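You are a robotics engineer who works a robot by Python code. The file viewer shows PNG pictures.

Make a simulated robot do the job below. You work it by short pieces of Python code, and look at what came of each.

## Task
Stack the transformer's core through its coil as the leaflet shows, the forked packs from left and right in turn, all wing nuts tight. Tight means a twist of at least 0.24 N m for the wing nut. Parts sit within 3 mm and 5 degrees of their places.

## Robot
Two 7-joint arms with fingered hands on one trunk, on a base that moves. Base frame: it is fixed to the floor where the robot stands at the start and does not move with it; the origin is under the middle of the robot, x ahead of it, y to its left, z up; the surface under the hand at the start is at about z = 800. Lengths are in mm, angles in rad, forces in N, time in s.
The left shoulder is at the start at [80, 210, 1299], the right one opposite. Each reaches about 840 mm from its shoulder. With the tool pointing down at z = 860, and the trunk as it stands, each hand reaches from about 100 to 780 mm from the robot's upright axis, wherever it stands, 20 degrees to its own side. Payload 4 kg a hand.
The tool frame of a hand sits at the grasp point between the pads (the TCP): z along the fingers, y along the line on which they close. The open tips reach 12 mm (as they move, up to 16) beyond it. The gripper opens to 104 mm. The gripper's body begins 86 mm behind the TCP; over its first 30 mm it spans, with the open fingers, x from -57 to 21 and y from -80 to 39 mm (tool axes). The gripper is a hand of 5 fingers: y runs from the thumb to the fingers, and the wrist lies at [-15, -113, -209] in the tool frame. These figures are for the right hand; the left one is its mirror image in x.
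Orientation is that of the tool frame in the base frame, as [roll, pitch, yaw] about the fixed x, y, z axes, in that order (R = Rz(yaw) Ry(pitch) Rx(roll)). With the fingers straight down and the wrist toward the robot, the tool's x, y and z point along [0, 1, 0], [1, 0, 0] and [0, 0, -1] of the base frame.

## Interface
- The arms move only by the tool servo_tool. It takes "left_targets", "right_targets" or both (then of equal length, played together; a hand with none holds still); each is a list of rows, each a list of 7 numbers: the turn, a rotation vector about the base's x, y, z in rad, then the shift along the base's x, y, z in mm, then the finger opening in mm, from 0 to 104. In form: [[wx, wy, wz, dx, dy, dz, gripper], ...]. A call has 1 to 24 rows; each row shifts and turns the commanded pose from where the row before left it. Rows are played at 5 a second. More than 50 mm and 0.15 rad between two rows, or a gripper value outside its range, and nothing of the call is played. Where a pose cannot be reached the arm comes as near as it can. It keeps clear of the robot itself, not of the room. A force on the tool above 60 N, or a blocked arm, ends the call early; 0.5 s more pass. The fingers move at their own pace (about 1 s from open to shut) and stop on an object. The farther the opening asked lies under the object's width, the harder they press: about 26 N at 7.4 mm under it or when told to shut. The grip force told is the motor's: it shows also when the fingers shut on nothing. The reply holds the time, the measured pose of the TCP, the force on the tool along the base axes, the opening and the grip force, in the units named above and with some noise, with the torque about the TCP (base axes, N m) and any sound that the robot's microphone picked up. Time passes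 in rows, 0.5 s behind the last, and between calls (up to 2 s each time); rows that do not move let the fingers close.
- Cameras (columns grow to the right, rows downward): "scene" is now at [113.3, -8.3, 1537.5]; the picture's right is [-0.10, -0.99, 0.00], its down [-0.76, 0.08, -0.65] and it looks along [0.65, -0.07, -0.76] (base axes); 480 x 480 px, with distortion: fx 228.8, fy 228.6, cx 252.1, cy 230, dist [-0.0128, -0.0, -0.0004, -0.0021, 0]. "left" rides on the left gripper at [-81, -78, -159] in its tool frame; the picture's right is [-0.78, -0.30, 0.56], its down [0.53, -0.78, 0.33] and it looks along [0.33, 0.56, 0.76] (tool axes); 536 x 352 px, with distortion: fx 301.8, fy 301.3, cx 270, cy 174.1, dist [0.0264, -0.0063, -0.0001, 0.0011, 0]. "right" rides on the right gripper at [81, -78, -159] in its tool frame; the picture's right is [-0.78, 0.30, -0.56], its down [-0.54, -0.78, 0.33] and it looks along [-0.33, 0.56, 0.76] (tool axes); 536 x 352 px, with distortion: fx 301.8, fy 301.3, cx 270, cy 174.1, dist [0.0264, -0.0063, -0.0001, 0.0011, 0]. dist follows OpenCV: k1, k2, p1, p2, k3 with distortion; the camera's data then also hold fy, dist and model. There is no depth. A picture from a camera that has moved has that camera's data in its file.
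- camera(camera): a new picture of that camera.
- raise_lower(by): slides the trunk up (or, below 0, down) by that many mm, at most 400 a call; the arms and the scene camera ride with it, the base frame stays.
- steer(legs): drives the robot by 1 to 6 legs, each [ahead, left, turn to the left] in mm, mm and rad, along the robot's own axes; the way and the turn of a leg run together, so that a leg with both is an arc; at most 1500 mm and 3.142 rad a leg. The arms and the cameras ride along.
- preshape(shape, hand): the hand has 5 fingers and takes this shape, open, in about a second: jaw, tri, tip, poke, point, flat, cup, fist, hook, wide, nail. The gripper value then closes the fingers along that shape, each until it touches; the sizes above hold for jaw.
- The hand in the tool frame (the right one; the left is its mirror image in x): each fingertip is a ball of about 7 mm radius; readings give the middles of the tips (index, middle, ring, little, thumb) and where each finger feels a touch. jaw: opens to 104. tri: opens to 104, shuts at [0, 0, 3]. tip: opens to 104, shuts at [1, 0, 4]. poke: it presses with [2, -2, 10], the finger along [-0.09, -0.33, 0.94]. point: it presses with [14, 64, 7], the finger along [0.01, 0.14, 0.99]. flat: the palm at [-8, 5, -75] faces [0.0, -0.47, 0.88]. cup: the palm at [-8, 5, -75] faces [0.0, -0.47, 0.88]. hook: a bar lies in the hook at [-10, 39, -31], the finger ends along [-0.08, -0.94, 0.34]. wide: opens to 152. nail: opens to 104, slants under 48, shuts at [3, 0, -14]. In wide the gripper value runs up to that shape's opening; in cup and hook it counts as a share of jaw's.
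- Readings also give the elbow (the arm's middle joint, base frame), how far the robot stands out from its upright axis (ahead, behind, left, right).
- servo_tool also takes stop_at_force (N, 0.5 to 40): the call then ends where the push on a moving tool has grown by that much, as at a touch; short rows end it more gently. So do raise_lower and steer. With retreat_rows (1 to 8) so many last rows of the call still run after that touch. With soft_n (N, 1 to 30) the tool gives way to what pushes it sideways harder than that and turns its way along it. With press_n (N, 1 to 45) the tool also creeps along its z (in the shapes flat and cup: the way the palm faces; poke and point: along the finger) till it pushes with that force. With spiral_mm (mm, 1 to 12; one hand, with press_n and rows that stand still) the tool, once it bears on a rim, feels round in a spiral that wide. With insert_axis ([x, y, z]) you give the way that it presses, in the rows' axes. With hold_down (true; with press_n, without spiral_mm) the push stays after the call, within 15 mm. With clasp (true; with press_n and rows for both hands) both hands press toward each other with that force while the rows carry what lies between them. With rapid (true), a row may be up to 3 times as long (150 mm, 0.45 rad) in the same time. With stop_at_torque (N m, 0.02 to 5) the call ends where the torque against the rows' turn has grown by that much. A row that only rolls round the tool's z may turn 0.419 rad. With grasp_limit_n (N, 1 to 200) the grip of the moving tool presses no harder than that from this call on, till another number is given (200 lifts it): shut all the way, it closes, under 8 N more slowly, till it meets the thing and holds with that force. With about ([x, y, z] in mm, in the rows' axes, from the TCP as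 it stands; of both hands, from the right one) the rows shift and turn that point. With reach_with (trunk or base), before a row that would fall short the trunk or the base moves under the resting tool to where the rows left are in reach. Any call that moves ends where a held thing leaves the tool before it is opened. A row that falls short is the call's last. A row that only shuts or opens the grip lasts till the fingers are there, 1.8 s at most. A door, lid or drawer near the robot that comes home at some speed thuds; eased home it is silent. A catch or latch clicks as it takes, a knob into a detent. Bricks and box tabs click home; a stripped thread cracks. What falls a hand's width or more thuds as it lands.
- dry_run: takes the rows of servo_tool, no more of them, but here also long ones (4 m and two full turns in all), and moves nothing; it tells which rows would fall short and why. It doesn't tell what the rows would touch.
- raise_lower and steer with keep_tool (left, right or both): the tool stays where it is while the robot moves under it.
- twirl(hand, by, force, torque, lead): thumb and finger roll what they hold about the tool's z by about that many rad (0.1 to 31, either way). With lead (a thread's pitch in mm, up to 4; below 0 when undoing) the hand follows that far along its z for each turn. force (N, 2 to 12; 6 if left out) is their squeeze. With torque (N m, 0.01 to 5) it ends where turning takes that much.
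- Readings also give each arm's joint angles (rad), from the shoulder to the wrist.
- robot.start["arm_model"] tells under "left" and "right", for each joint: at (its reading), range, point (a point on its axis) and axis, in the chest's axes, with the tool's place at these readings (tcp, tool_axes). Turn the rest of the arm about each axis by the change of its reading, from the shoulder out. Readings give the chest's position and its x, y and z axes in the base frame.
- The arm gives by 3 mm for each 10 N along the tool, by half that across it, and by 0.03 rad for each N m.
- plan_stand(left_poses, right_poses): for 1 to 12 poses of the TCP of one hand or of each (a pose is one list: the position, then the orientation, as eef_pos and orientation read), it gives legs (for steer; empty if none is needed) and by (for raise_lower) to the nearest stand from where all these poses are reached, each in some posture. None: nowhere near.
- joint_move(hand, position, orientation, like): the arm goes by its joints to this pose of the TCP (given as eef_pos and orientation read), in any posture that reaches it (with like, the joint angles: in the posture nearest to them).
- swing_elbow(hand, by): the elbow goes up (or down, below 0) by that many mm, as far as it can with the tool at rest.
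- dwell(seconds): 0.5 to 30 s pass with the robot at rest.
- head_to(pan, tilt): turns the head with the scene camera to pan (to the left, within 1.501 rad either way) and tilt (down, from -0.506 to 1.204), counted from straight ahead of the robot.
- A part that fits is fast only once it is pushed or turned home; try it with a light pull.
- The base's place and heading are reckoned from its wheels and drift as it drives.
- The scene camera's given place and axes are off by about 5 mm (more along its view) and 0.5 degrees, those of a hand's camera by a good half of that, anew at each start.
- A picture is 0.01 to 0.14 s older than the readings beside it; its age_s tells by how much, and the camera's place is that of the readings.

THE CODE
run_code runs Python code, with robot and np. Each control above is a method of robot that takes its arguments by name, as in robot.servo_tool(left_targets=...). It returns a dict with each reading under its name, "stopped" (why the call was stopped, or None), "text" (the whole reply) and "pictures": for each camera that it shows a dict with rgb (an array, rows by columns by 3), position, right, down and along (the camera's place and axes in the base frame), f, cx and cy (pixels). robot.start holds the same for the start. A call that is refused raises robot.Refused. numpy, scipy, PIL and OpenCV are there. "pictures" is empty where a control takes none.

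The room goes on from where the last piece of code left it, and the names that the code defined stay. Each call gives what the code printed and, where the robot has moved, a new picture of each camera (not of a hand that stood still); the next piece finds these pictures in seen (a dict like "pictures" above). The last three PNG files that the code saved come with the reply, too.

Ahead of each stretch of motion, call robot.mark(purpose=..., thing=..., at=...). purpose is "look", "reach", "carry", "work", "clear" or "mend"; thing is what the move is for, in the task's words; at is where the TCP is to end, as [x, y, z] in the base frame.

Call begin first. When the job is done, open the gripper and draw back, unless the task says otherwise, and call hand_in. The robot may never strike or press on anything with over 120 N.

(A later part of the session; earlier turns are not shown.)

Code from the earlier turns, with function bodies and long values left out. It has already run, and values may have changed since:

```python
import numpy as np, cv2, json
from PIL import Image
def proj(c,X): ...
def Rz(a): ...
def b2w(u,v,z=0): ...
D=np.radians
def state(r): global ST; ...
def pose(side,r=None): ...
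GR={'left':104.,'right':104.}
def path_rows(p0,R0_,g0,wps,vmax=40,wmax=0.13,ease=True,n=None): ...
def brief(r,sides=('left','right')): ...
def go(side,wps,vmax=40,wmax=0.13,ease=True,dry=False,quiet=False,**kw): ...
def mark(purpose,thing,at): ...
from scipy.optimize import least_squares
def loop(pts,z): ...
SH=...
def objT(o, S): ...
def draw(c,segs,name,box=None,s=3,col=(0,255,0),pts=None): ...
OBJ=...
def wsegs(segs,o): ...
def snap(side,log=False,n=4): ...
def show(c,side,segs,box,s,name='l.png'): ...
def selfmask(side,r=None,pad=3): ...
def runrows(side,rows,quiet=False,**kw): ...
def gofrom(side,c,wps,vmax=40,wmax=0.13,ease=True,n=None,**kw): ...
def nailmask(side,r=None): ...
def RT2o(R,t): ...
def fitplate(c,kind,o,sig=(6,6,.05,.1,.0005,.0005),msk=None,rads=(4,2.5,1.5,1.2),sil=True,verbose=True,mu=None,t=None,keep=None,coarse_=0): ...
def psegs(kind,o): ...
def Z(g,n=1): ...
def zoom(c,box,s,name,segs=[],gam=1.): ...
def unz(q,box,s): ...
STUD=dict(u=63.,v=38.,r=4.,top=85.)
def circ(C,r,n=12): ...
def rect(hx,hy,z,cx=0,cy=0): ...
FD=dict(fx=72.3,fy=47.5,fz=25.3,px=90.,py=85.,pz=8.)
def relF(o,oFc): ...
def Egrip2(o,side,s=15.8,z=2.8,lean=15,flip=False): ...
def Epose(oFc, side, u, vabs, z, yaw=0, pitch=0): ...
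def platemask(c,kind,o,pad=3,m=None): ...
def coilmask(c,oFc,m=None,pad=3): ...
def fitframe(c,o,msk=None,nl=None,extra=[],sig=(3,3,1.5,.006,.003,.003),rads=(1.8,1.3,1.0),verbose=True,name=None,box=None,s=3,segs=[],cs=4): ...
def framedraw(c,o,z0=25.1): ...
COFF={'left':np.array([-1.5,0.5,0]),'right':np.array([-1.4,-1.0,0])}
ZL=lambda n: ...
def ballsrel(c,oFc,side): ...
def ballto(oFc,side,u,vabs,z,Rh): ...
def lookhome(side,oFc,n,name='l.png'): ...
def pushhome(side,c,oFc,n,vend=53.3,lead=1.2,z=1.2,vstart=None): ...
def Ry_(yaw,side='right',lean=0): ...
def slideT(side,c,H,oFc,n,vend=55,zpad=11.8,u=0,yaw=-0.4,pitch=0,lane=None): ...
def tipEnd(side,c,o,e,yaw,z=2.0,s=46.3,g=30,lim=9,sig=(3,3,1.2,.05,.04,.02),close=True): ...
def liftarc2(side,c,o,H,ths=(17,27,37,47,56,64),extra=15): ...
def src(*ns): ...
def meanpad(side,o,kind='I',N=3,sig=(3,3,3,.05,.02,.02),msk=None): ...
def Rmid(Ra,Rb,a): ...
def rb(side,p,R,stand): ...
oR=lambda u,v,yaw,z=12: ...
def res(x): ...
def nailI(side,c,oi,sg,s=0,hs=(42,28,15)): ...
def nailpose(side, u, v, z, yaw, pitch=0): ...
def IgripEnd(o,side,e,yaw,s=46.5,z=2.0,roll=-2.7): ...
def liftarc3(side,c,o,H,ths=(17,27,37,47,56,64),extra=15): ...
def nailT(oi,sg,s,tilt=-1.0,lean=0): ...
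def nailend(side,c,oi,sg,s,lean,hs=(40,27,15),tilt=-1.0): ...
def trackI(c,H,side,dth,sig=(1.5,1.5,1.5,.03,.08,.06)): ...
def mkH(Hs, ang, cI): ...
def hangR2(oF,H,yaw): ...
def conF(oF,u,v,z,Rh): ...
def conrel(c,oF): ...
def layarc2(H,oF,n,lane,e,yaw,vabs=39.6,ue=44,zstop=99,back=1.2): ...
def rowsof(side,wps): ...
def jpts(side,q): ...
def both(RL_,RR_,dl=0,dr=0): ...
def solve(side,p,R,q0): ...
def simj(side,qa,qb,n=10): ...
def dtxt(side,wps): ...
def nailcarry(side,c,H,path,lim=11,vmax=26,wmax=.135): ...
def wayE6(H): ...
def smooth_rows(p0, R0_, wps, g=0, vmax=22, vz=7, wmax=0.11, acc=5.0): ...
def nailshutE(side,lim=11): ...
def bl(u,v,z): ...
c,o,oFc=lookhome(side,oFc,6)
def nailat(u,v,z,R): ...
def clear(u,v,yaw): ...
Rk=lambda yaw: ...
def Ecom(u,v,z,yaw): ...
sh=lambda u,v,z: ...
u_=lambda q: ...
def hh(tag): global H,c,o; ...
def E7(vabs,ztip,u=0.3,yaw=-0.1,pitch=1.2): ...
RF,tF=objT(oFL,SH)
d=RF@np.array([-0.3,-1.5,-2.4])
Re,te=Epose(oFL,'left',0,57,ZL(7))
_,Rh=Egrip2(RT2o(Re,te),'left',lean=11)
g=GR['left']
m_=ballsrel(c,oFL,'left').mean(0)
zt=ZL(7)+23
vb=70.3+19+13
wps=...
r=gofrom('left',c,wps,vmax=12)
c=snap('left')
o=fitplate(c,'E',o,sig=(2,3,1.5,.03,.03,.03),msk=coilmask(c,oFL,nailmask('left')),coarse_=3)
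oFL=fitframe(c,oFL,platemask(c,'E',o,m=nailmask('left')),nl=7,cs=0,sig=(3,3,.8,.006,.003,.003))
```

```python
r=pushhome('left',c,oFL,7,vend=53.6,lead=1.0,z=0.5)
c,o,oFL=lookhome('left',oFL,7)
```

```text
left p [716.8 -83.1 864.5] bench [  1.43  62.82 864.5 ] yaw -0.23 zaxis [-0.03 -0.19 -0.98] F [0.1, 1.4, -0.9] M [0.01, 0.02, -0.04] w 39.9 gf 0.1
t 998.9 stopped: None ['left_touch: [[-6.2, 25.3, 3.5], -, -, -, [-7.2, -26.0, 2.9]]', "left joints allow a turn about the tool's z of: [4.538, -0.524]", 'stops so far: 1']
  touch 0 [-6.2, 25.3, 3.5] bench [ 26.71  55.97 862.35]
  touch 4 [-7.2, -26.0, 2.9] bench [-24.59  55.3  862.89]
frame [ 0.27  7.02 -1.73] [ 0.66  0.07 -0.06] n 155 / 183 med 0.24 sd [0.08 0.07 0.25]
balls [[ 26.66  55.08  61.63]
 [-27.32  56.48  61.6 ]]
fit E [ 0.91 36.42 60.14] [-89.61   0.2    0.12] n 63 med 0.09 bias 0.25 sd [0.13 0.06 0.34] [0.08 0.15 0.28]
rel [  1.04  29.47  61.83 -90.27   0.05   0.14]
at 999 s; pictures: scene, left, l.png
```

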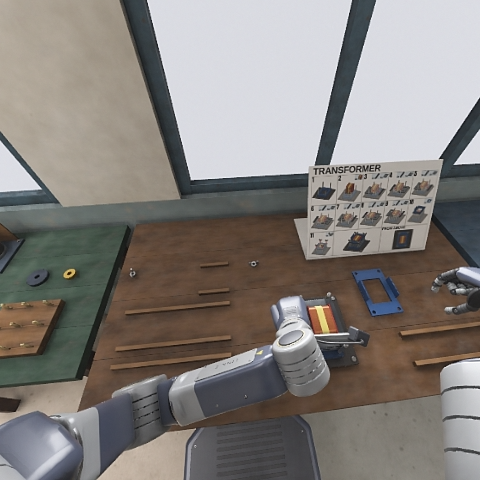

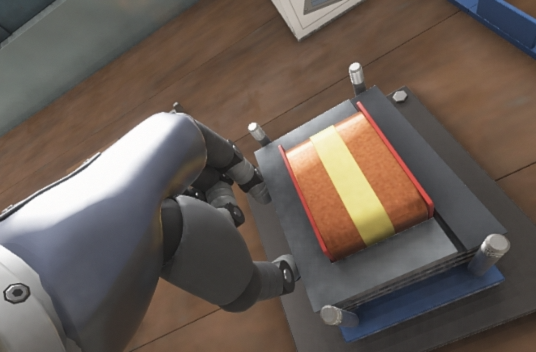

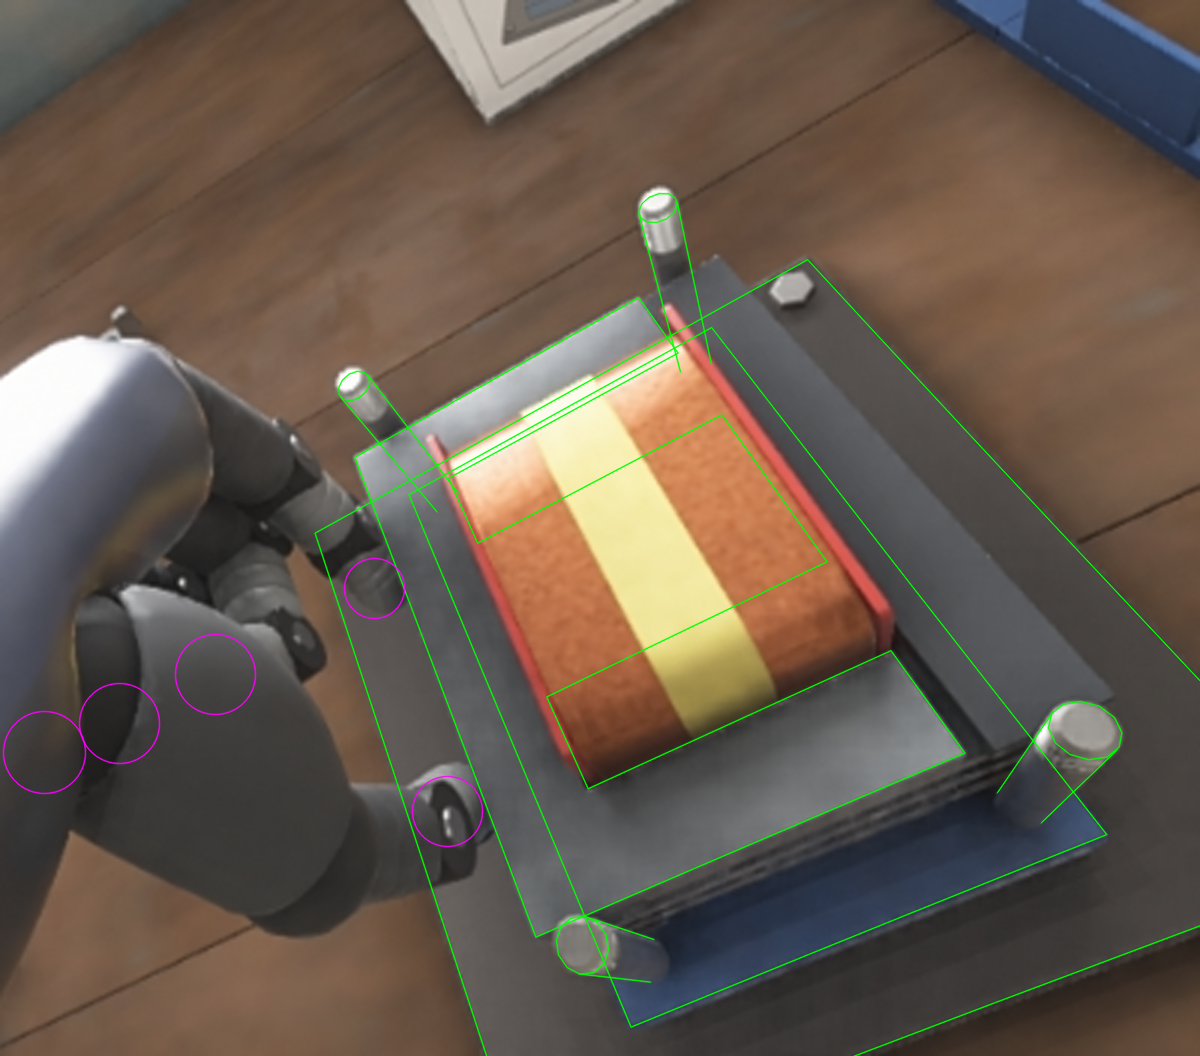

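```python
RF,tF=objT(oFL,SH); Rh=Rz(D(-1.0))@c['hR']*1.0
Rh=Rz(D(1.0))@c['hR']   # the thumb (toward the robot) comes forward
b0=ballsrel(c,oFL,'left'); pt_=ballto(oFL,'left',0,54.7,ZL(7)+0.4,Rh)
T_=np.array(ST['left_fingertips']); print([ (RF.T@(pt_+Rh@(T_[i]+COFF['left'])-tF)).round(1) for i in (0,4)])
r=gofrom('left',c,[(pt_,Rh,GR['left'])],vmax=2,stop_at_force=6)
c,o,oFL=lookhome('left',oFL,7)
```

```text
[array([27. , 54.5, 61.5]), array([-27. ,  54.9,  61.5])]
left p [716.  -83.7 864.6] bench [  0.73  62.11 864.6 ] yaw 0.6 zaxis [-0.03 -0.19 -0.98] F [-0.1, 1.3, -0.9] M [0.02, 0.0, -0.03] w 37.0 gf 0.1
t 999.6 stopped: None ['left_touch: [[-5.5, 26.4, 4.7], -, -, -, [-7.0, -26.9, 4.7]]', "left joints allow a turn about the tool's z of: [4.538, -0.524]", 'stops so far: 1']
frame [ 0.98  6.15 -0.5 ] [ 0.67  0.09 -0.16] n 143 / 174 med 0.25 sd [0.07 0.07 0.23]
balls [[ 26.24  53.98  62.48]
 [-26.26  54.61  63.54]]
fit E [ 1.53 34.39 61.37] [-89.61   0.25   0.13] n 63 med 0.08 bias 0.25 sd [0.13 0.06 0.35] [0.07 0.16 0.28]
rel [  1.05  28.34  61.83 -90.29   0.04   0.1 ]
at 1000 s; pictures: scene, left, l.png
```

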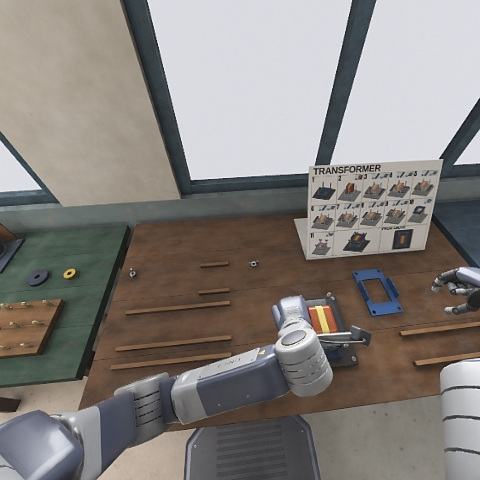

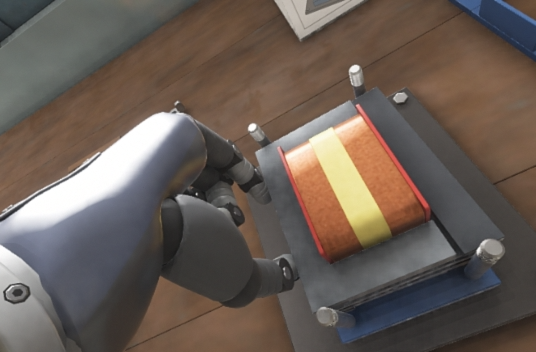

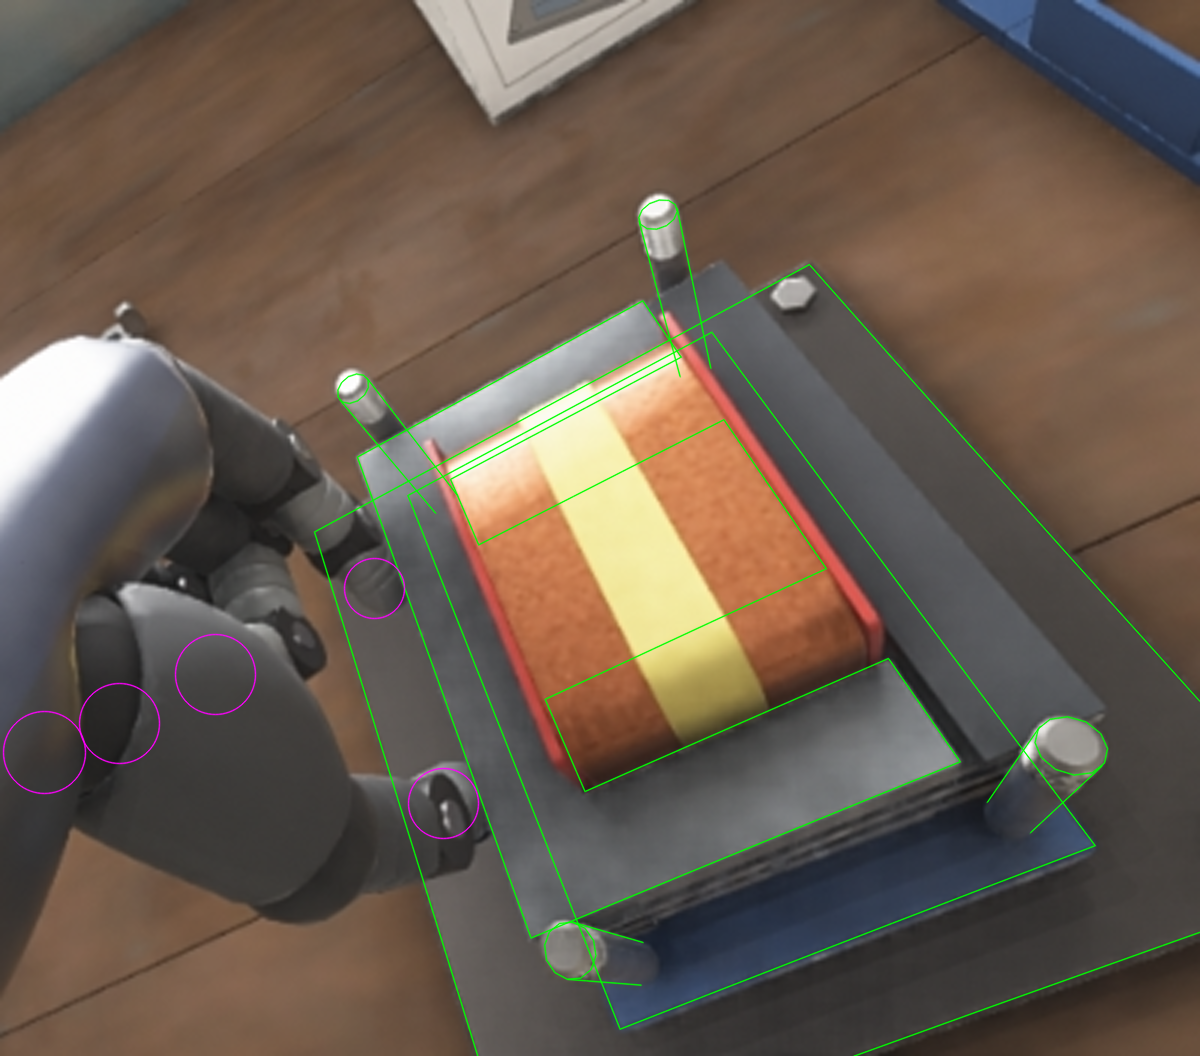

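```python
RF,tF=objT(oFL,SH)
oI7=RT2o(RF@Rz(D(1.5)),RF@np.array([-0.7,-39.8,ZL(7)+.5])+tF)
oI7=fitplate(c,'I',oI7,sig=(1.5,2.5,.7,.04,.003,.003),msk=coilmask(c,oFL,selfmask('left')),rads=(3,2,1.5,1.2),sil=False); print('I7',relF(oI7,oFL))
pl,Rl=pose('left'); pr,Rr=pose('right'); ST_keep=ST
Re,te=Epose(oFc,'right',0,57,ZL(7)); _,RhR=Egrip2(RT2o(Re,te),'right',lean=11)
wl=[(pl+RF@np.array([0,25,2.]),Rl,GR['left']),(b2w(5,205,895),Ry_(0,'left',11),GR['left'])]
wr=[(ballto(oFc,'right',0,100,ZL(7)+10,RhR),RhR,39),(ballto(oFc,'right',0,70,ZL(7)+2,RhR),RhR,39)]
print(dtxt('left',wl)); print(dtxt('right',wr))
a,b=both(path_rows(pl,Rl,GR['left'],wl,vmax=26),path_rows(pr,Rr,39,wr,vmax=26),dr=1); print(len(a))
mark('reach','straight pack',wr[-1][0])
r=state(robot.servo_tool(left_targets=a,right_targets=b)); brief(r,('left','right'))
c=snap('right'); oFc=fitframe(c,oFc,nailmask('right'),nl=8,cs=4); print(ballsrel(c,oFc,'right'))
RF,tF=objT(oFc,SH); oI7=RT2o(RF@Rz(D(1.5)),RF@np.array([-0.7,-39.8,ZL(7)])+tF)
oI7=fitplate(c,'I',oI7,sig=(1.5,2.5,.7,.04,.003,.003),msk=coilmask(c,oFc,selfmask('right')),rads=(3,2,1.5,1.2),sil=False); print('I7',relF(oI7,oFc))
show(c,'right',psegs('I',oI7)+framedraw(c,oFc),(0,0,400,352),3)
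```

```text
fit I [  1.32 -33.63  61.54] [ 1.87  0.09 -0.24] n 62 med 0.08 bias -0.1 sd [0.17 0.1  0.4 ] [0.08 0.17 0.16]
I7 [  0.05 -39.68  62.11   1.2   -0.09   0.01]
every row is in reach
every row is in reach
12
left p [741.7  56.6 894.3] bench [  5.17 204.67 894.3 ] yaw 0.16 zaxis [-0.02 -0.19 -0.98] F [-0.1, 0.6, 0.2] M [-0.03, 0.01, 0.0] w 39.8 gf 0.1
right p [ 699.3 -208.1  865.2] bench [  2.8  -63.39 865.2 ] yaw 0.52 zaxis [ 0.03  0.19 -0.98] F [0.2, -0.7, 0.3] M [-0.02, -0.01, -0.01] w 40.6 gf 0.0
t 1002.9 stopped: None ["left joints allow a turn about the tool's z of: [4.887, -0.524]", "right joints allow a turn about the tool's z of: [1.396, -2.618]", 'stops so far: 1']
frame [ 0.21  6.54 -1.44] [ 0.38  0.22 -0.25] n 146 / 167 med 0.15 sd [0.06 0.07 0.24]
[[ 26.6  -71.78  62.95]
 [-26.21 -70.75  63.93]]
fit I [  0.01 -33.34  60.07] [ 1.98  0.22 -0.34] n 66 med 0.17 bias -0.12 sd [0.14 0.07 0.38] [0.1  0.17 0.16]
I7 [ -0.2  -39.64  61.66   1.6   -0.08  -0.  ]
at 1003 s; pictures: scene, right, left, l.png
```

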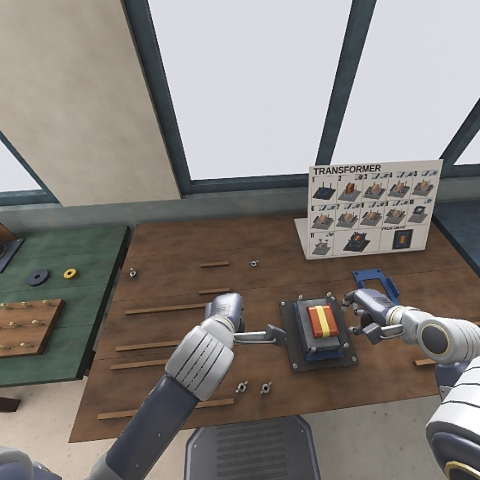

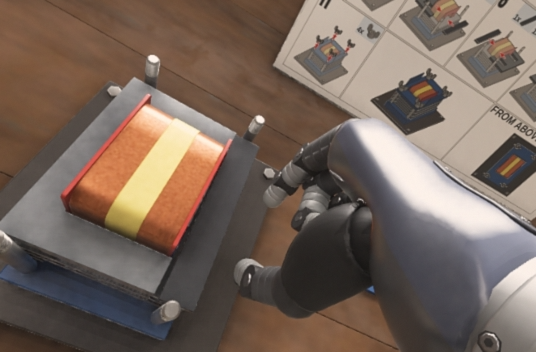

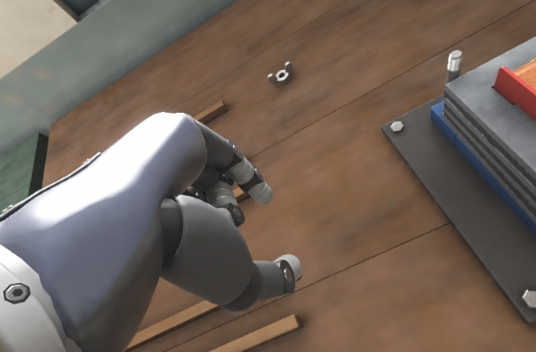

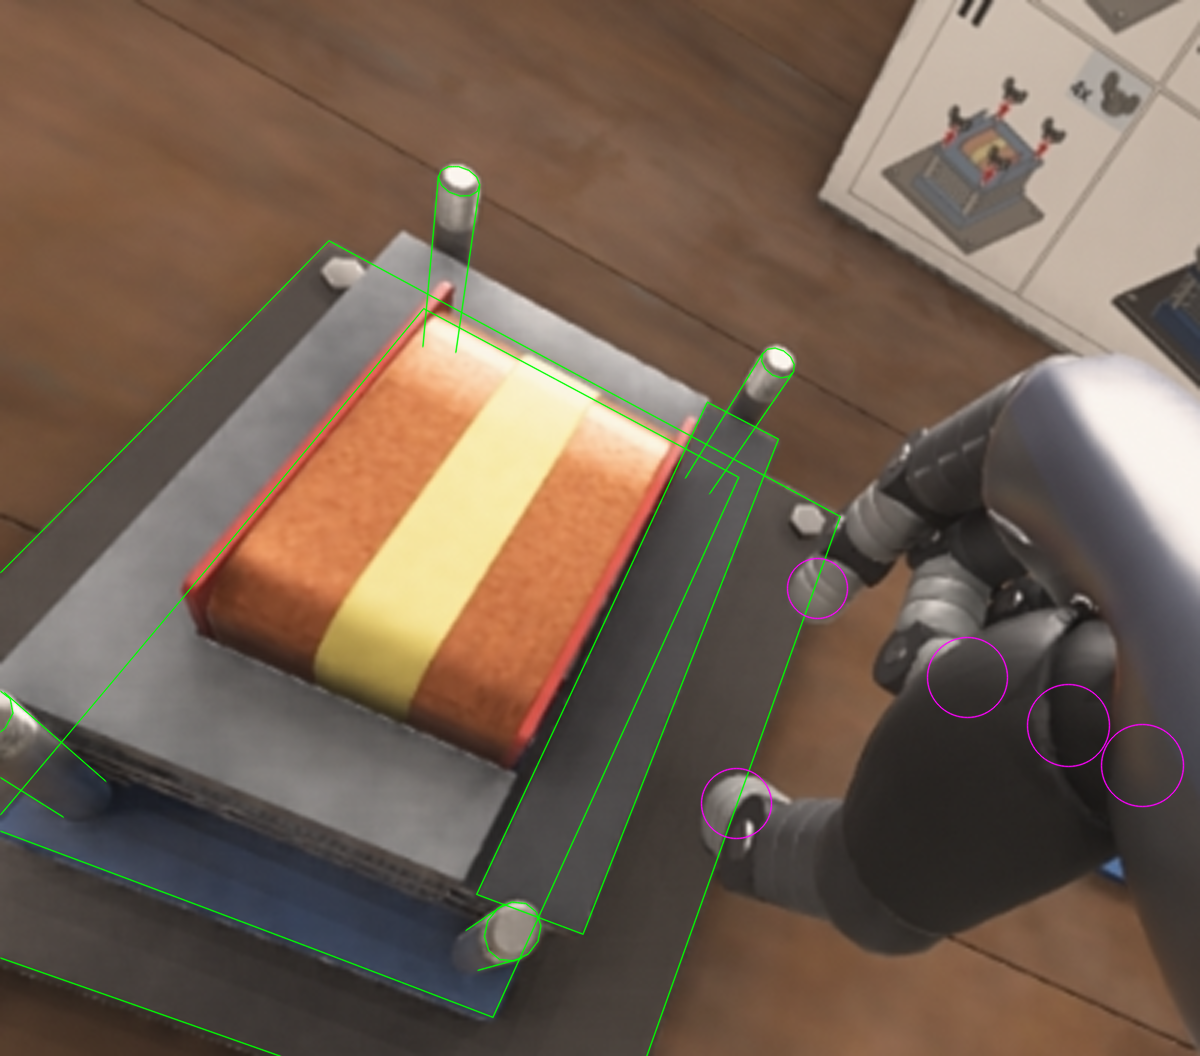

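```python
Rh=c['hR']; pe=ballto(oFc,'right',0,54.3,ZL(7)+2.2,Rh); mark('work','straight pack',pe)
r=gofrom('right',c,[(pe,Rh,39)],vmax=4,stop_at_force=4)
c=snap('right'); oFc=fitframe(c,oFc,nailmask('right'),nl=8,cs=2); print(ballsrel(c,oFc,'right'))
RF,tF=objT(oFc,SH); oI7=RT2o(RF@Rz(D(.3)),RF@np.array([-0.2,-38.5,ZL(7)+.4])+tF)
oI7=fitplate(c,'I',oI7,sig=(1.5,2.5,.7,.04,.003,.003),msk=coilmask(c,oFc,selfmask('right')),rads=(3,2,1.5,1.2),sil=False); print('I7',relF(oI7,oFc))
oE7=fitplate(c,'E',RT2o(*Epose(oFc,'left',0.5,28.4,ZL(7)+.4)),sig=(1.5,2,.7,.03,.003,.003),msk=coilmask(c,oFc,selfmask('right')),rads=(3,2,1.5,1.2)); print('E7',relF(oE7,oFc))
show(c,'right',psegs('I',oI7)+psegs('E',oE7),(0,0,400,352),3)
```

```text
right p [ 701.5 -192.4  865.4] bench [  2.63 -47.54 865.4 ] yaw 0.46 zaxis [ 0.03  0.19 -0.98] F [-0.3, -0.1, -1.0] M [0.01, -0.02, -0.02] w 40.9 gf 0.1
t 1004.4 stopped: None ["right joints allow a turn about the tool's z of: [1.396, -2.618]", 'stops so far: 1']
frame [ 0.69  5.08 -1.66] [ 0.55  0.19 -0.27] n 126 / 156 med 0.18 sd [0.07 0.09 0.31]
[[ 26.35 -54.97  63.66]
 [-26.45 -53.8   64.54]]
fit I [  0.44 -32.88  60.39] [ 0.64  0.18 -0.33] n 30 med 0.14 bias 0.12 sd [0.16 0.13 0.42] [0.14 0.17 0.17]
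I7 [ -0.32 -37.75  62.17   0.09  -0.06  -0.01]
fit E [ 0.87 33.44 60.54] [-89.66   0.35   0.15] n 86 med 0.04 bias 0.09 sd [0.13 0.05 0.36] [0.05 0.09 0.15]
E7 [  0.75  28.57  62.1  -90.21  -0.04   0.08]
at 1004 s; pictures: scene, right, l.png
```

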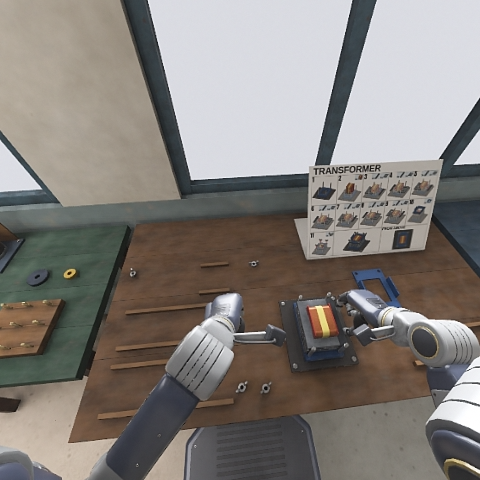

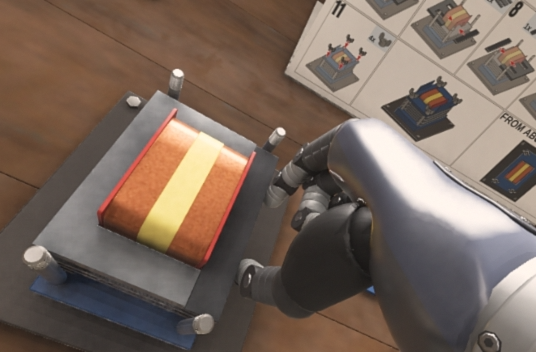

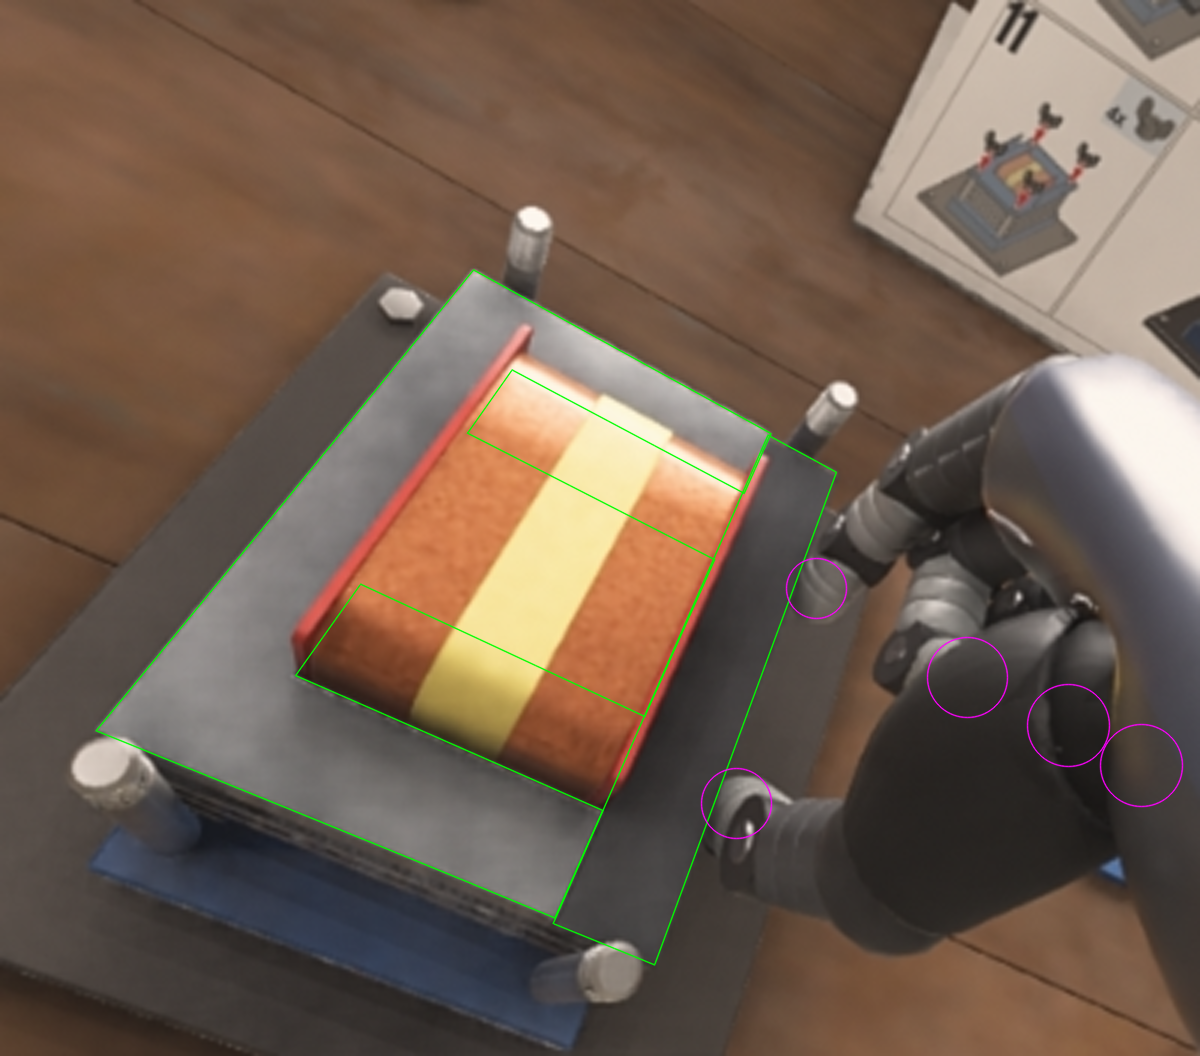

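```python
cl=snap('left',n=10); zoom(cl,(400,30,536,240),6,'z.png',gam=.7)
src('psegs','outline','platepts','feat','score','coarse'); print(SH); print({k:(v if not isinstance(v,np.ndarray) else v.round(2)) for k,v in OBJ.items()} if isinstance(OBJ,dict) else OBJ)
```

```text
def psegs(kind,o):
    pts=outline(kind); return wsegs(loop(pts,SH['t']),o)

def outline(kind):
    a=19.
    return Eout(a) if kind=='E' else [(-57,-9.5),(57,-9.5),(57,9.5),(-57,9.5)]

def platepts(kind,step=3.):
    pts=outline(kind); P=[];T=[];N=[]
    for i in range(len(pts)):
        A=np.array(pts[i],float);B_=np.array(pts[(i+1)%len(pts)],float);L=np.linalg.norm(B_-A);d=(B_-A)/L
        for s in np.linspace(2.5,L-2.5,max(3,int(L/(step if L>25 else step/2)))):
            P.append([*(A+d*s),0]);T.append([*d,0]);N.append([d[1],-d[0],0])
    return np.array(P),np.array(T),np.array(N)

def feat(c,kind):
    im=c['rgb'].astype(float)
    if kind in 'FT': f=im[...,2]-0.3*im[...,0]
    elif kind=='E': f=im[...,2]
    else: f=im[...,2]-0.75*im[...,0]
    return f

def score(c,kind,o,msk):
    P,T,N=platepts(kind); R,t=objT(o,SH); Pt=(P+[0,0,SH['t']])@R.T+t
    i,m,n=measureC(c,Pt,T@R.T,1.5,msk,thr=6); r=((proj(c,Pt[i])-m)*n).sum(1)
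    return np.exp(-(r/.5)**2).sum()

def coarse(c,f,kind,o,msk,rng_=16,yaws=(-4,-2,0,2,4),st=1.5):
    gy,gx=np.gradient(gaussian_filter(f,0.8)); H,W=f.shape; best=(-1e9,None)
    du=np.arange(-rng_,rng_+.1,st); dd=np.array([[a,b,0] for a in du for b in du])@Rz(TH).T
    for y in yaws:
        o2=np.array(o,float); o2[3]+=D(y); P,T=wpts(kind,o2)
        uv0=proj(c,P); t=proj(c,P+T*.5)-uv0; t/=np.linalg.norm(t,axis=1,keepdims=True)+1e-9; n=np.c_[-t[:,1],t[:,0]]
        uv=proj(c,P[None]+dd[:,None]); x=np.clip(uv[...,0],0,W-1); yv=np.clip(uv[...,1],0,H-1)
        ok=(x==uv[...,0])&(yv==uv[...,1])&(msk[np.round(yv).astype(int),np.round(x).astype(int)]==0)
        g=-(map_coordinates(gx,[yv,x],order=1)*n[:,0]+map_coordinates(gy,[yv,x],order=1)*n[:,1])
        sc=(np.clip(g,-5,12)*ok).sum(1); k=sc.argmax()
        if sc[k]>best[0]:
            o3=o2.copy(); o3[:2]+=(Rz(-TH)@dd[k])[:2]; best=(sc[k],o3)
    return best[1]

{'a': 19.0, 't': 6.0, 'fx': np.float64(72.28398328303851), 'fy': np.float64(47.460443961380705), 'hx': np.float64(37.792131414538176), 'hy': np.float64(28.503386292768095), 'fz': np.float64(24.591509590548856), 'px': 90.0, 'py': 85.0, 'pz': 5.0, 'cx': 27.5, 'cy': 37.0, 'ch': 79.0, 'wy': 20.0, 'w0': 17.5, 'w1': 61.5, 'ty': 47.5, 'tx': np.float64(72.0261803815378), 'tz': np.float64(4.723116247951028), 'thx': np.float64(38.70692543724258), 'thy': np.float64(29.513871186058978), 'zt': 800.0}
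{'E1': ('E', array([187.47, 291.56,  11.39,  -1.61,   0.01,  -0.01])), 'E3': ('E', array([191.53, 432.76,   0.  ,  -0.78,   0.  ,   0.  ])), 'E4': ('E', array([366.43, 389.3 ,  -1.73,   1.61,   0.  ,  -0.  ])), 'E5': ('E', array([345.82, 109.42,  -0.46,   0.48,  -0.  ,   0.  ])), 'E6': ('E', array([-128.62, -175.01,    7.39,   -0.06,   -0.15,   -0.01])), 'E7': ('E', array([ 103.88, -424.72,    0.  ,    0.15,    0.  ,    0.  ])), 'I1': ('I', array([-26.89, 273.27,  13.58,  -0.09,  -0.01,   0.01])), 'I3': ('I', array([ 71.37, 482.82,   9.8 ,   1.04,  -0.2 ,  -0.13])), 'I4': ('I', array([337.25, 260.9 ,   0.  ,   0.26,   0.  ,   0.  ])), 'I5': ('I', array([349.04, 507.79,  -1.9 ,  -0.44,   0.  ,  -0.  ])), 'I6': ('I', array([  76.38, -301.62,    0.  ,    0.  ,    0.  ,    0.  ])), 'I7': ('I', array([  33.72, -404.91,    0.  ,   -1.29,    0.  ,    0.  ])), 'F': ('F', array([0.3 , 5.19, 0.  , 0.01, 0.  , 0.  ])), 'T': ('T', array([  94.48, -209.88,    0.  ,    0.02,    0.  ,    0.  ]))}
at 1004 s; pictures: z.png
```

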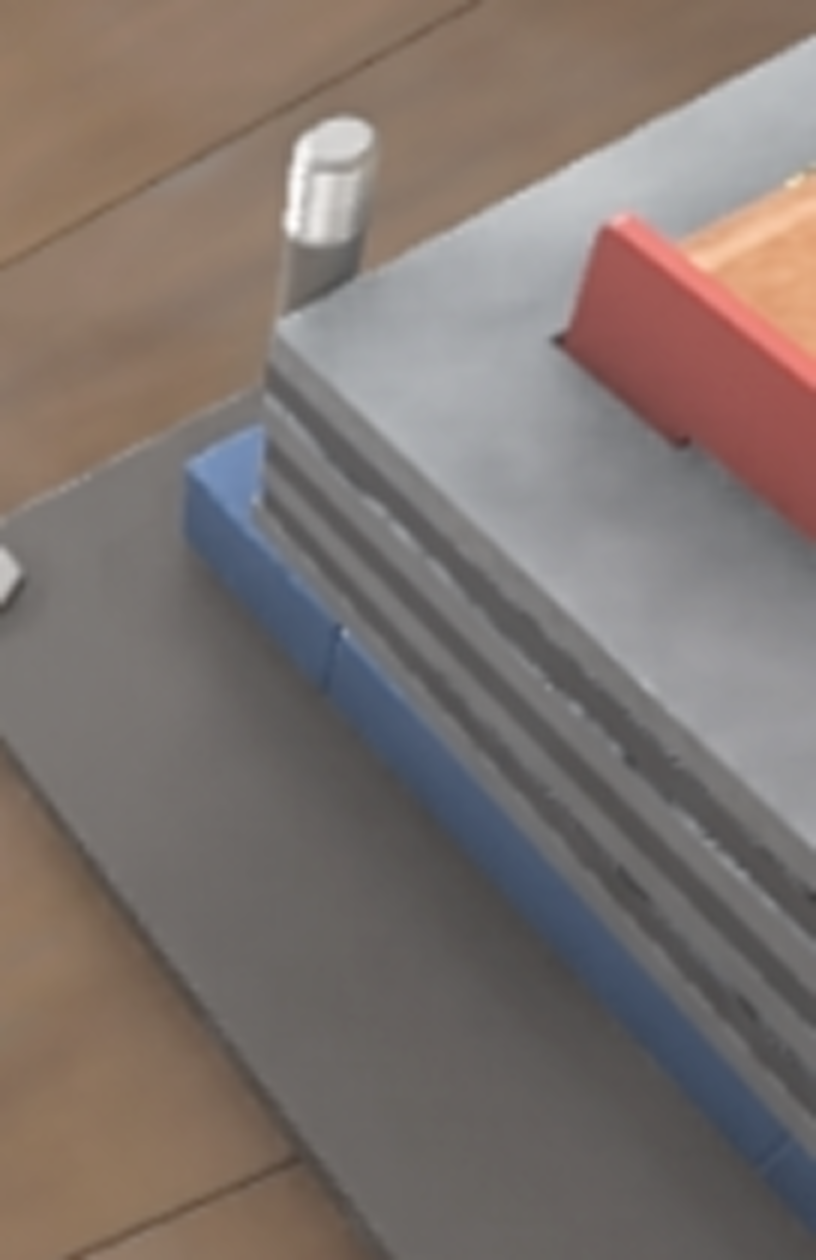

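```python
side='right'
R90=Ry_(91.3,'right',0); pr,Rr=pose('right'); RF,tF=objT(oFc,SH)
wT=[(pr+RF@np.array([0,-25,5.]),Rr,39),(b2w(45,-150,900),Ry_(40,'right',5),39),(b2w(94.5,-209,885),R90,39)]
print(dtxt('right',wT+[(b2w(94.5,-209,818),R90,104),(b2w(94.5,-209,920),R90,0),(b2w(0,7,920),R90,0),(b2w(0,7,885),R90,0)]))
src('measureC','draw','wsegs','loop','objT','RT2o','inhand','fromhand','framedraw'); print(STUD,FD)
```

```text
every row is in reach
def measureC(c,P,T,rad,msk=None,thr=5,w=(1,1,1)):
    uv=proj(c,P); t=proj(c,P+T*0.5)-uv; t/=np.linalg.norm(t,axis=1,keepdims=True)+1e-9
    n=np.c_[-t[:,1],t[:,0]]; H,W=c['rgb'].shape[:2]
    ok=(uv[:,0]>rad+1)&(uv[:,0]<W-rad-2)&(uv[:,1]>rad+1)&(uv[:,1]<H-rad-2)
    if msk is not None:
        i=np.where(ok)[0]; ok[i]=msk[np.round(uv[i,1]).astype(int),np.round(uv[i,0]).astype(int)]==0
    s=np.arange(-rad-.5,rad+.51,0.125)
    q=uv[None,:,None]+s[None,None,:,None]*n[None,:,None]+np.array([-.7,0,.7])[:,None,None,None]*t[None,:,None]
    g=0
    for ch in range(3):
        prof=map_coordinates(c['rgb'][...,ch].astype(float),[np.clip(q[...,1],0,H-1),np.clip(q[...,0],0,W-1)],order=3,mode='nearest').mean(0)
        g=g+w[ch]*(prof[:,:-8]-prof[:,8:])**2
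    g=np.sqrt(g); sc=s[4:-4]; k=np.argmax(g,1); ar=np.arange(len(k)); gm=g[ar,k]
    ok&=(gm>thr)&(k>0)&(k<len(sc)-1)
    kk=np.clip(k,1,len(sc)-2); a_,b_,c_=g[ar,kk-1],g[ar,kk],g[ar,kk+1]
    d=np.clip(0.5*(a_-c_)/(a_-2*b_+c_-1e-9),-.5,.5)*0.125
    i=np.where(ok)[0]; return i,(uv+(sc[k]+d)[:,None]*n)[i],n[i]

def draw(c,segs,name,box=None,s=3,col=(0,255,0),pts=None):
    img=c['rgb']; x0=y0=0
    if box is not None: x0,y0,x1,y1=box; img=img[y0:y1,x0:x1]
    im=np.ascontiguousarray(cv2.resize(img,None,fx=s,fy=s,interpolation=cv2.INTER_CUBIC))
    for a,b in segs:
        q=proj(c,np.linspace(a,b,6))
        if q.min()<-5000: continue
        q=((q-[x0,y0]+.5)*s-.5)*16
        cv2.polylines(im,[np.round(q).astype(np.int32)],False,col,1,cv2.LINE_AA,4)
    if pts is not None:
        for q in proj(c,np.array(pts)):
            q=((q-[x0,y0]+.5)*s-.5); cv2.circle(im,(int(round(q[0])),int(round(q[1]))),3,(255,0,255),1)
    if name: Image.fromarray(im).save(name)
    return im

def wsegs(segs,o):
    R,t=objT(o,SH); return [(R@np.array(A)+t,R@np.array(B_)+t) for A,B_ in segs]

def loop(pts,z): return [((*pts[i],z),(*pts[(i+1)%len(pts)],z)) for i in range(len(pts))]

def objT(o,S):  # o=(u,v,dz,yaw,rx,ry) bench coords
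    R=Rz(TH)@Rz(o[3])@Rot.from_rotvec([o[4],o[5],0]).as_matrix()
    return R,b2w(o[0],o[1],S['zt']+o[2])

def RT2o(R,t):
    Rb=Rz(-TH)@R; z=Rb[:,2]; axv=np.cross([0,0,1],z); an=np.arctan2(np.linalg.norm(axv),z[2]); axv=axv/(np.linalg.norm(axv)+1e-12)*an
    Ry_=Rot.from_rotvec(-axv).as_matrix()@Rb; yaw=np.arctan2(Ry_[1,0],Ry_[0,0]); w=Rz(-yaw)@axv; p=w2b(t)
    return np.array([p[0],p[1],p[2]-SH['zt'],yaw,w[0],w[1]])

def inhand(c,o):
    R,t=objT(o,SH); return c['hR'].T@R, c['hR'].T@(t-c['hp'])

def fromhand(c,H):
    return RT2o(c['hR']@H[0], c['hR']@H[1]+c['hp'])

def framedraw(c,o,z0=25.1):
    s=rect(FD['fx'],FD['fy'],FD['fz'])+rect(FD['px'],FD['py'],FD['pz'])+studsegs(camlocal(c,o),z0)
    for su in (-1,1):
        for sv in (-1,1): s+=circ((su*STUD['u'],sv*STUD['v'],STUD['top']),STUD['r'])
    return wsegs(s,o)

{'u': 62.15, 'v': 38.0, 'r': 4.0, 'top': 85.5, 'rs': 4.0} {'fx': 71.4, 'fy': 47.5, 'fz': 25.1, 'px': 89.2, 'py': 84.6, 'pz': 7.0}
at 1004 s; pictures: scene
```

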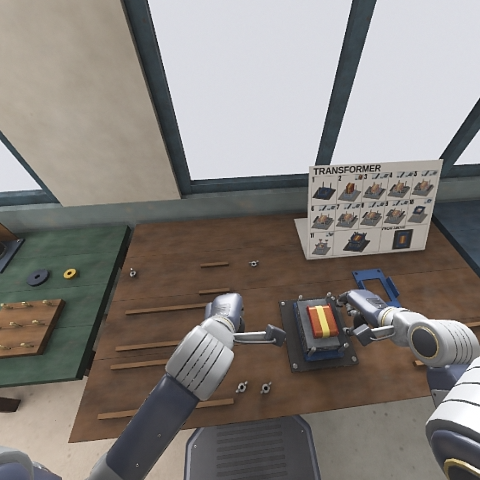

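```python
mark('reach','top frame',b2w(94.5,-209,818))
wT=[(pr+RF@np.array([0,-25,5.]),Rr,39),(b2w(45,-150,895),Ry_(40,'right',5),104),(b2w(94.5,-209,868),R90,104)]
r=go('right',wT,vmax=26,wmax=.135)
if not r['stopped']:
    r=state(robot.preshape(shape='tri',hand='right')); GR['right']=104; print(r['right_fingertips'],r['right_gripper_width'])
c=snap('right',n=10); zoom(c,(100,80,400,352),4,'z.png')
```

```text
right p [ 767.1 -364.9  868.9] bench [  93.28 -208.3   868.9 ] yaw 91.23 zaxis [-0.01  0.   -1.  ] F [0.2, -0.3, 1.4] M [0.02, 0.0, 0.01] w 92.9 gf 0.0
t 1008.4 stopped: None ["right joints allow a turn about the tool's z of: [3.142, -0.175]", 'stops so far: 1']
[[8.5, 59.1, 2.3], [-9.3, 52.7, 3.9], [-24.9, -7.1, -55.8], [-36.4, -9.7, -61.9], [-0.6, -59.1, 2.2]] 92.5
at 1010 s; pictures: scene, right, z.png
```

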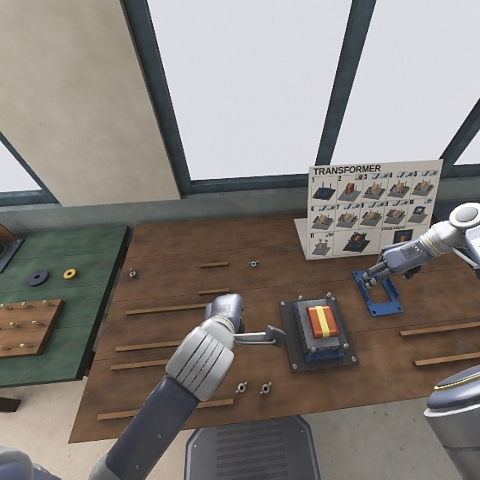

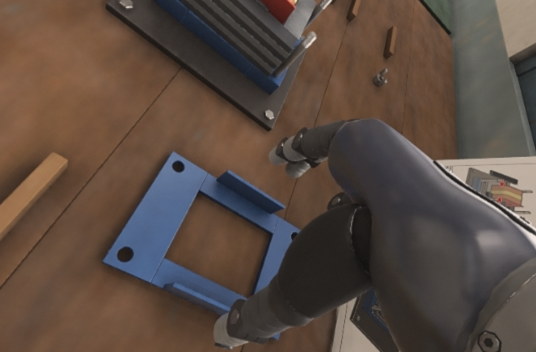

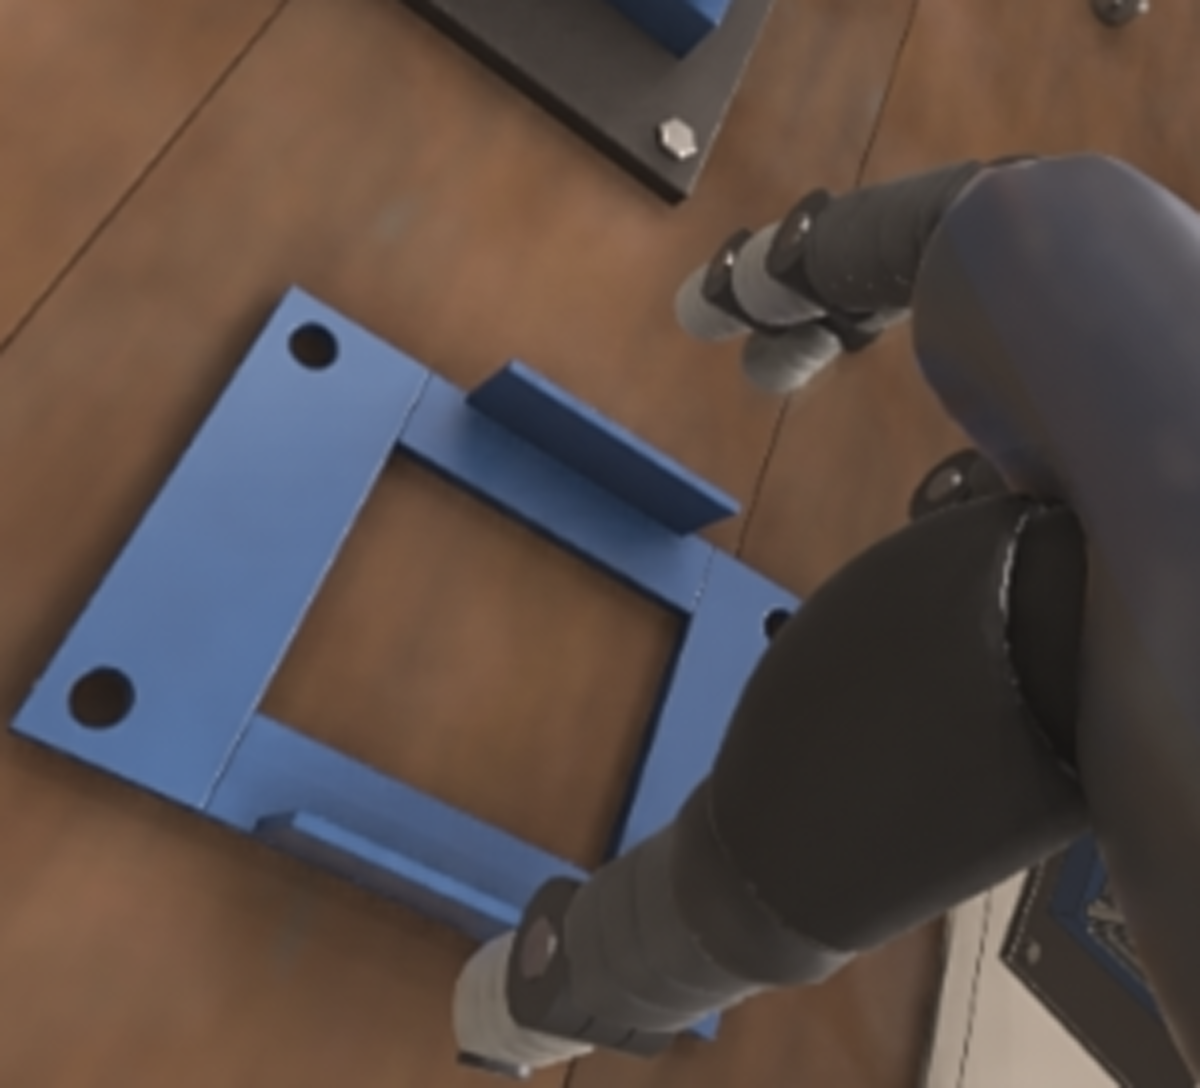

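```python
TD=dict(tx=71.4,ty=47.5,t=4.5,wx=38.6,wy=29.6,hu=62.15,hv=38.0,hr=4.9,fl=28.5,fh=25.,ft=4.)
def Tsamp(d,step=3.):
    P=[];T_=[];K=[]
    def seg(A,B_,k,m=2.):
        A=np.array(A,float);B_=np.array(B_,float);L=np.linalg.norm(B_-A); n=max(2,int({'o':40,'s':26,'w':18,'f':14,'v':5}[k[0]]))
        for s in np.linspace(m/L,1-m/L,n): P.append(A+(B_-A)*s); T_.append((B_-A)/L); K.append(k)
    t=d['t']
    for sg in (-1,1):
        seg((sg*d['tx'],-d['ty'],t),(sg*d['tx'],d['ty'],t),'s')
        seg((-d['tx'],sg*d['ty'],t),(d['tx'],sg*d['ty'],t),'o')
        seg((sg*d['wx'],-d['wy'],t),(sg*d['wx'],d['wy'],t),'w'); seg((-d['wx'],sg*d['wy'],t),(d['wx'],sg*d['wy'],t),'w')
        for y in (d['ty'],d['ty']-d['ft']): seg((-d['fl'],sg*y,d['fh']),(d['fl'],sg*y,d['fh']),'f')
        for su in (-1,1):
            seg((su*d['fl'],sg*(d['ty']-d['ft']/2+su*sg*0),d['fh']),(su*d['fl'],sg*(d['ty']-d['ft']/2),t),'v') if False else None
            for a in np.arange(0,360,22.5):
                P.append(np.array([su*d['hu']+d['hr']*np.cos(D(a)),sg*d['hv']+d['hr']*np.sin(D(a)),t])); T_.append(np.array([-np.sin(D(a)),np.cos(D(a)),0])); K.append('h')
    return np.array(P),np.array(T_),np.array(K)
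def Tsegs(o,d=None):
    d=d or TD; t=d['t']; s=rect(d['tx'],d['ty'],t)+rect(d['wx'],d['wy'],t)
    for sg in (-1,1):
        s+=loop([(-d['fl'],sg*d['ty']),(d['fl'],sg*d['ty']),(d['fl'],sg*(d['ty']-d['ft'])),(-d['fl'],sg*(d['ty']-d['ft']))],d['fh'])
        for su in (-1,1): s+=circ((su*d['hu'],sg*d['hv'],t),d['hr'])+[((su*d['fl'],sg*(d['ty']-d['ft']),t),(su*d['fl'],sg*(d['ty']-d['ft']),d['fh']))]
    return wsegs(s,o)
Bx=(100,80,400,352); u_=lambda q: unz(q,Bx,4)
pp=[(lambda d:(-d['tx'],d['ty'],d['t']),(294,286)),(lambda d:(-d['tx'],-d['ty'],d['t']),(11,726)),(lambda d:(-d['hu'],d['hv'],d['t']),(314,345)),(lambda d:(-d['hu'],-d['hv'],d['t']),(102,698)),
(lambda d:(-d['wx'],d['wy'],d['t']),(398,440)),(lambda d:(-d['wx'],-d['wy'],d['t']),(256,712)),(lambda d:(d['wx'],d['wy'],d['t']),(693,612)),(lambda d:(-d['wx'],d['ty'],d['t']),(430,372)),(lambda d:(d['wx'],d['ty'],d['t']),(714,546)),(lambda d:(-d['wx'],-d['ty'],d['t']),(203,808)),
(lambda d:(-d['fl'],d['ty'],d['fh']),(515,358)),(lambda d:(d['fl'],d['ty'],d['fh']),(742,508)),(lambda d:(-d['fl'],d['ty']-d['ft'],d['t']),(466,401)),(lambda d:(d['fl'],d['ty']-d['ft'],d['t']),(683,535)),(lambda d:(-d['fl'],-d['ty']+d['ft'],d['fh']),(300,809)),(lambda d:(-d['fl'],-d['ty'],d['fh']),(291,827)),(lambda d:(d['tx'],-d['ty'],d['t']),(715,1038))]
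keys=['tx','wx','wy','fl','fh','ft']
def res(x):
    d=dict(TD); d.update(zip(keys,x[6:])); R,t=objT(x[:6],SH)
    return np.r_[np.concatenate([(proj(c,R@np.array(f(d))+t)-u_(q))/.4 for f,q in pp]),x[4:6]/.004]
sol=least_squares(res,np.r_[94.5,-209,-1,.02,0,0,[TD[k] for k in keys]],x_scale=[1,1,1,.01,.01,.01]+[1]*6); print(sol.x.round(2),np.degrees(sol.x[3]),(sol.fun*.4).round(1))
oT=sol.x[:6]; TD.update(zip(keys,sol.x[6:]))
Image.fromarray(draw(c,Tsegs(oT),None,Bx,4)).save('z.png')
```

```text
[  99.29 -207.89   -0.45    0.03    0.      0.     71.98   38.79   29.79   29.79   26.42    2.31] 1.5099160360557478 [-0.2 -0.3  0.1  0.1  0.2  0.4  0.4 -0.1 -0.1 -0.4 -0.2 -0.1  0.1  0.4  0.7 -0.2  0.3  0.1  0.1  0.7 -0.2 -0.1 -0.3 -1.1 -0.4  0.2 -0.2  0.3 -0.3  0.3  0.2
 -0.5 -0.3  0.2  0.1  0.1]
at 1010 s; pictures: z.png
```

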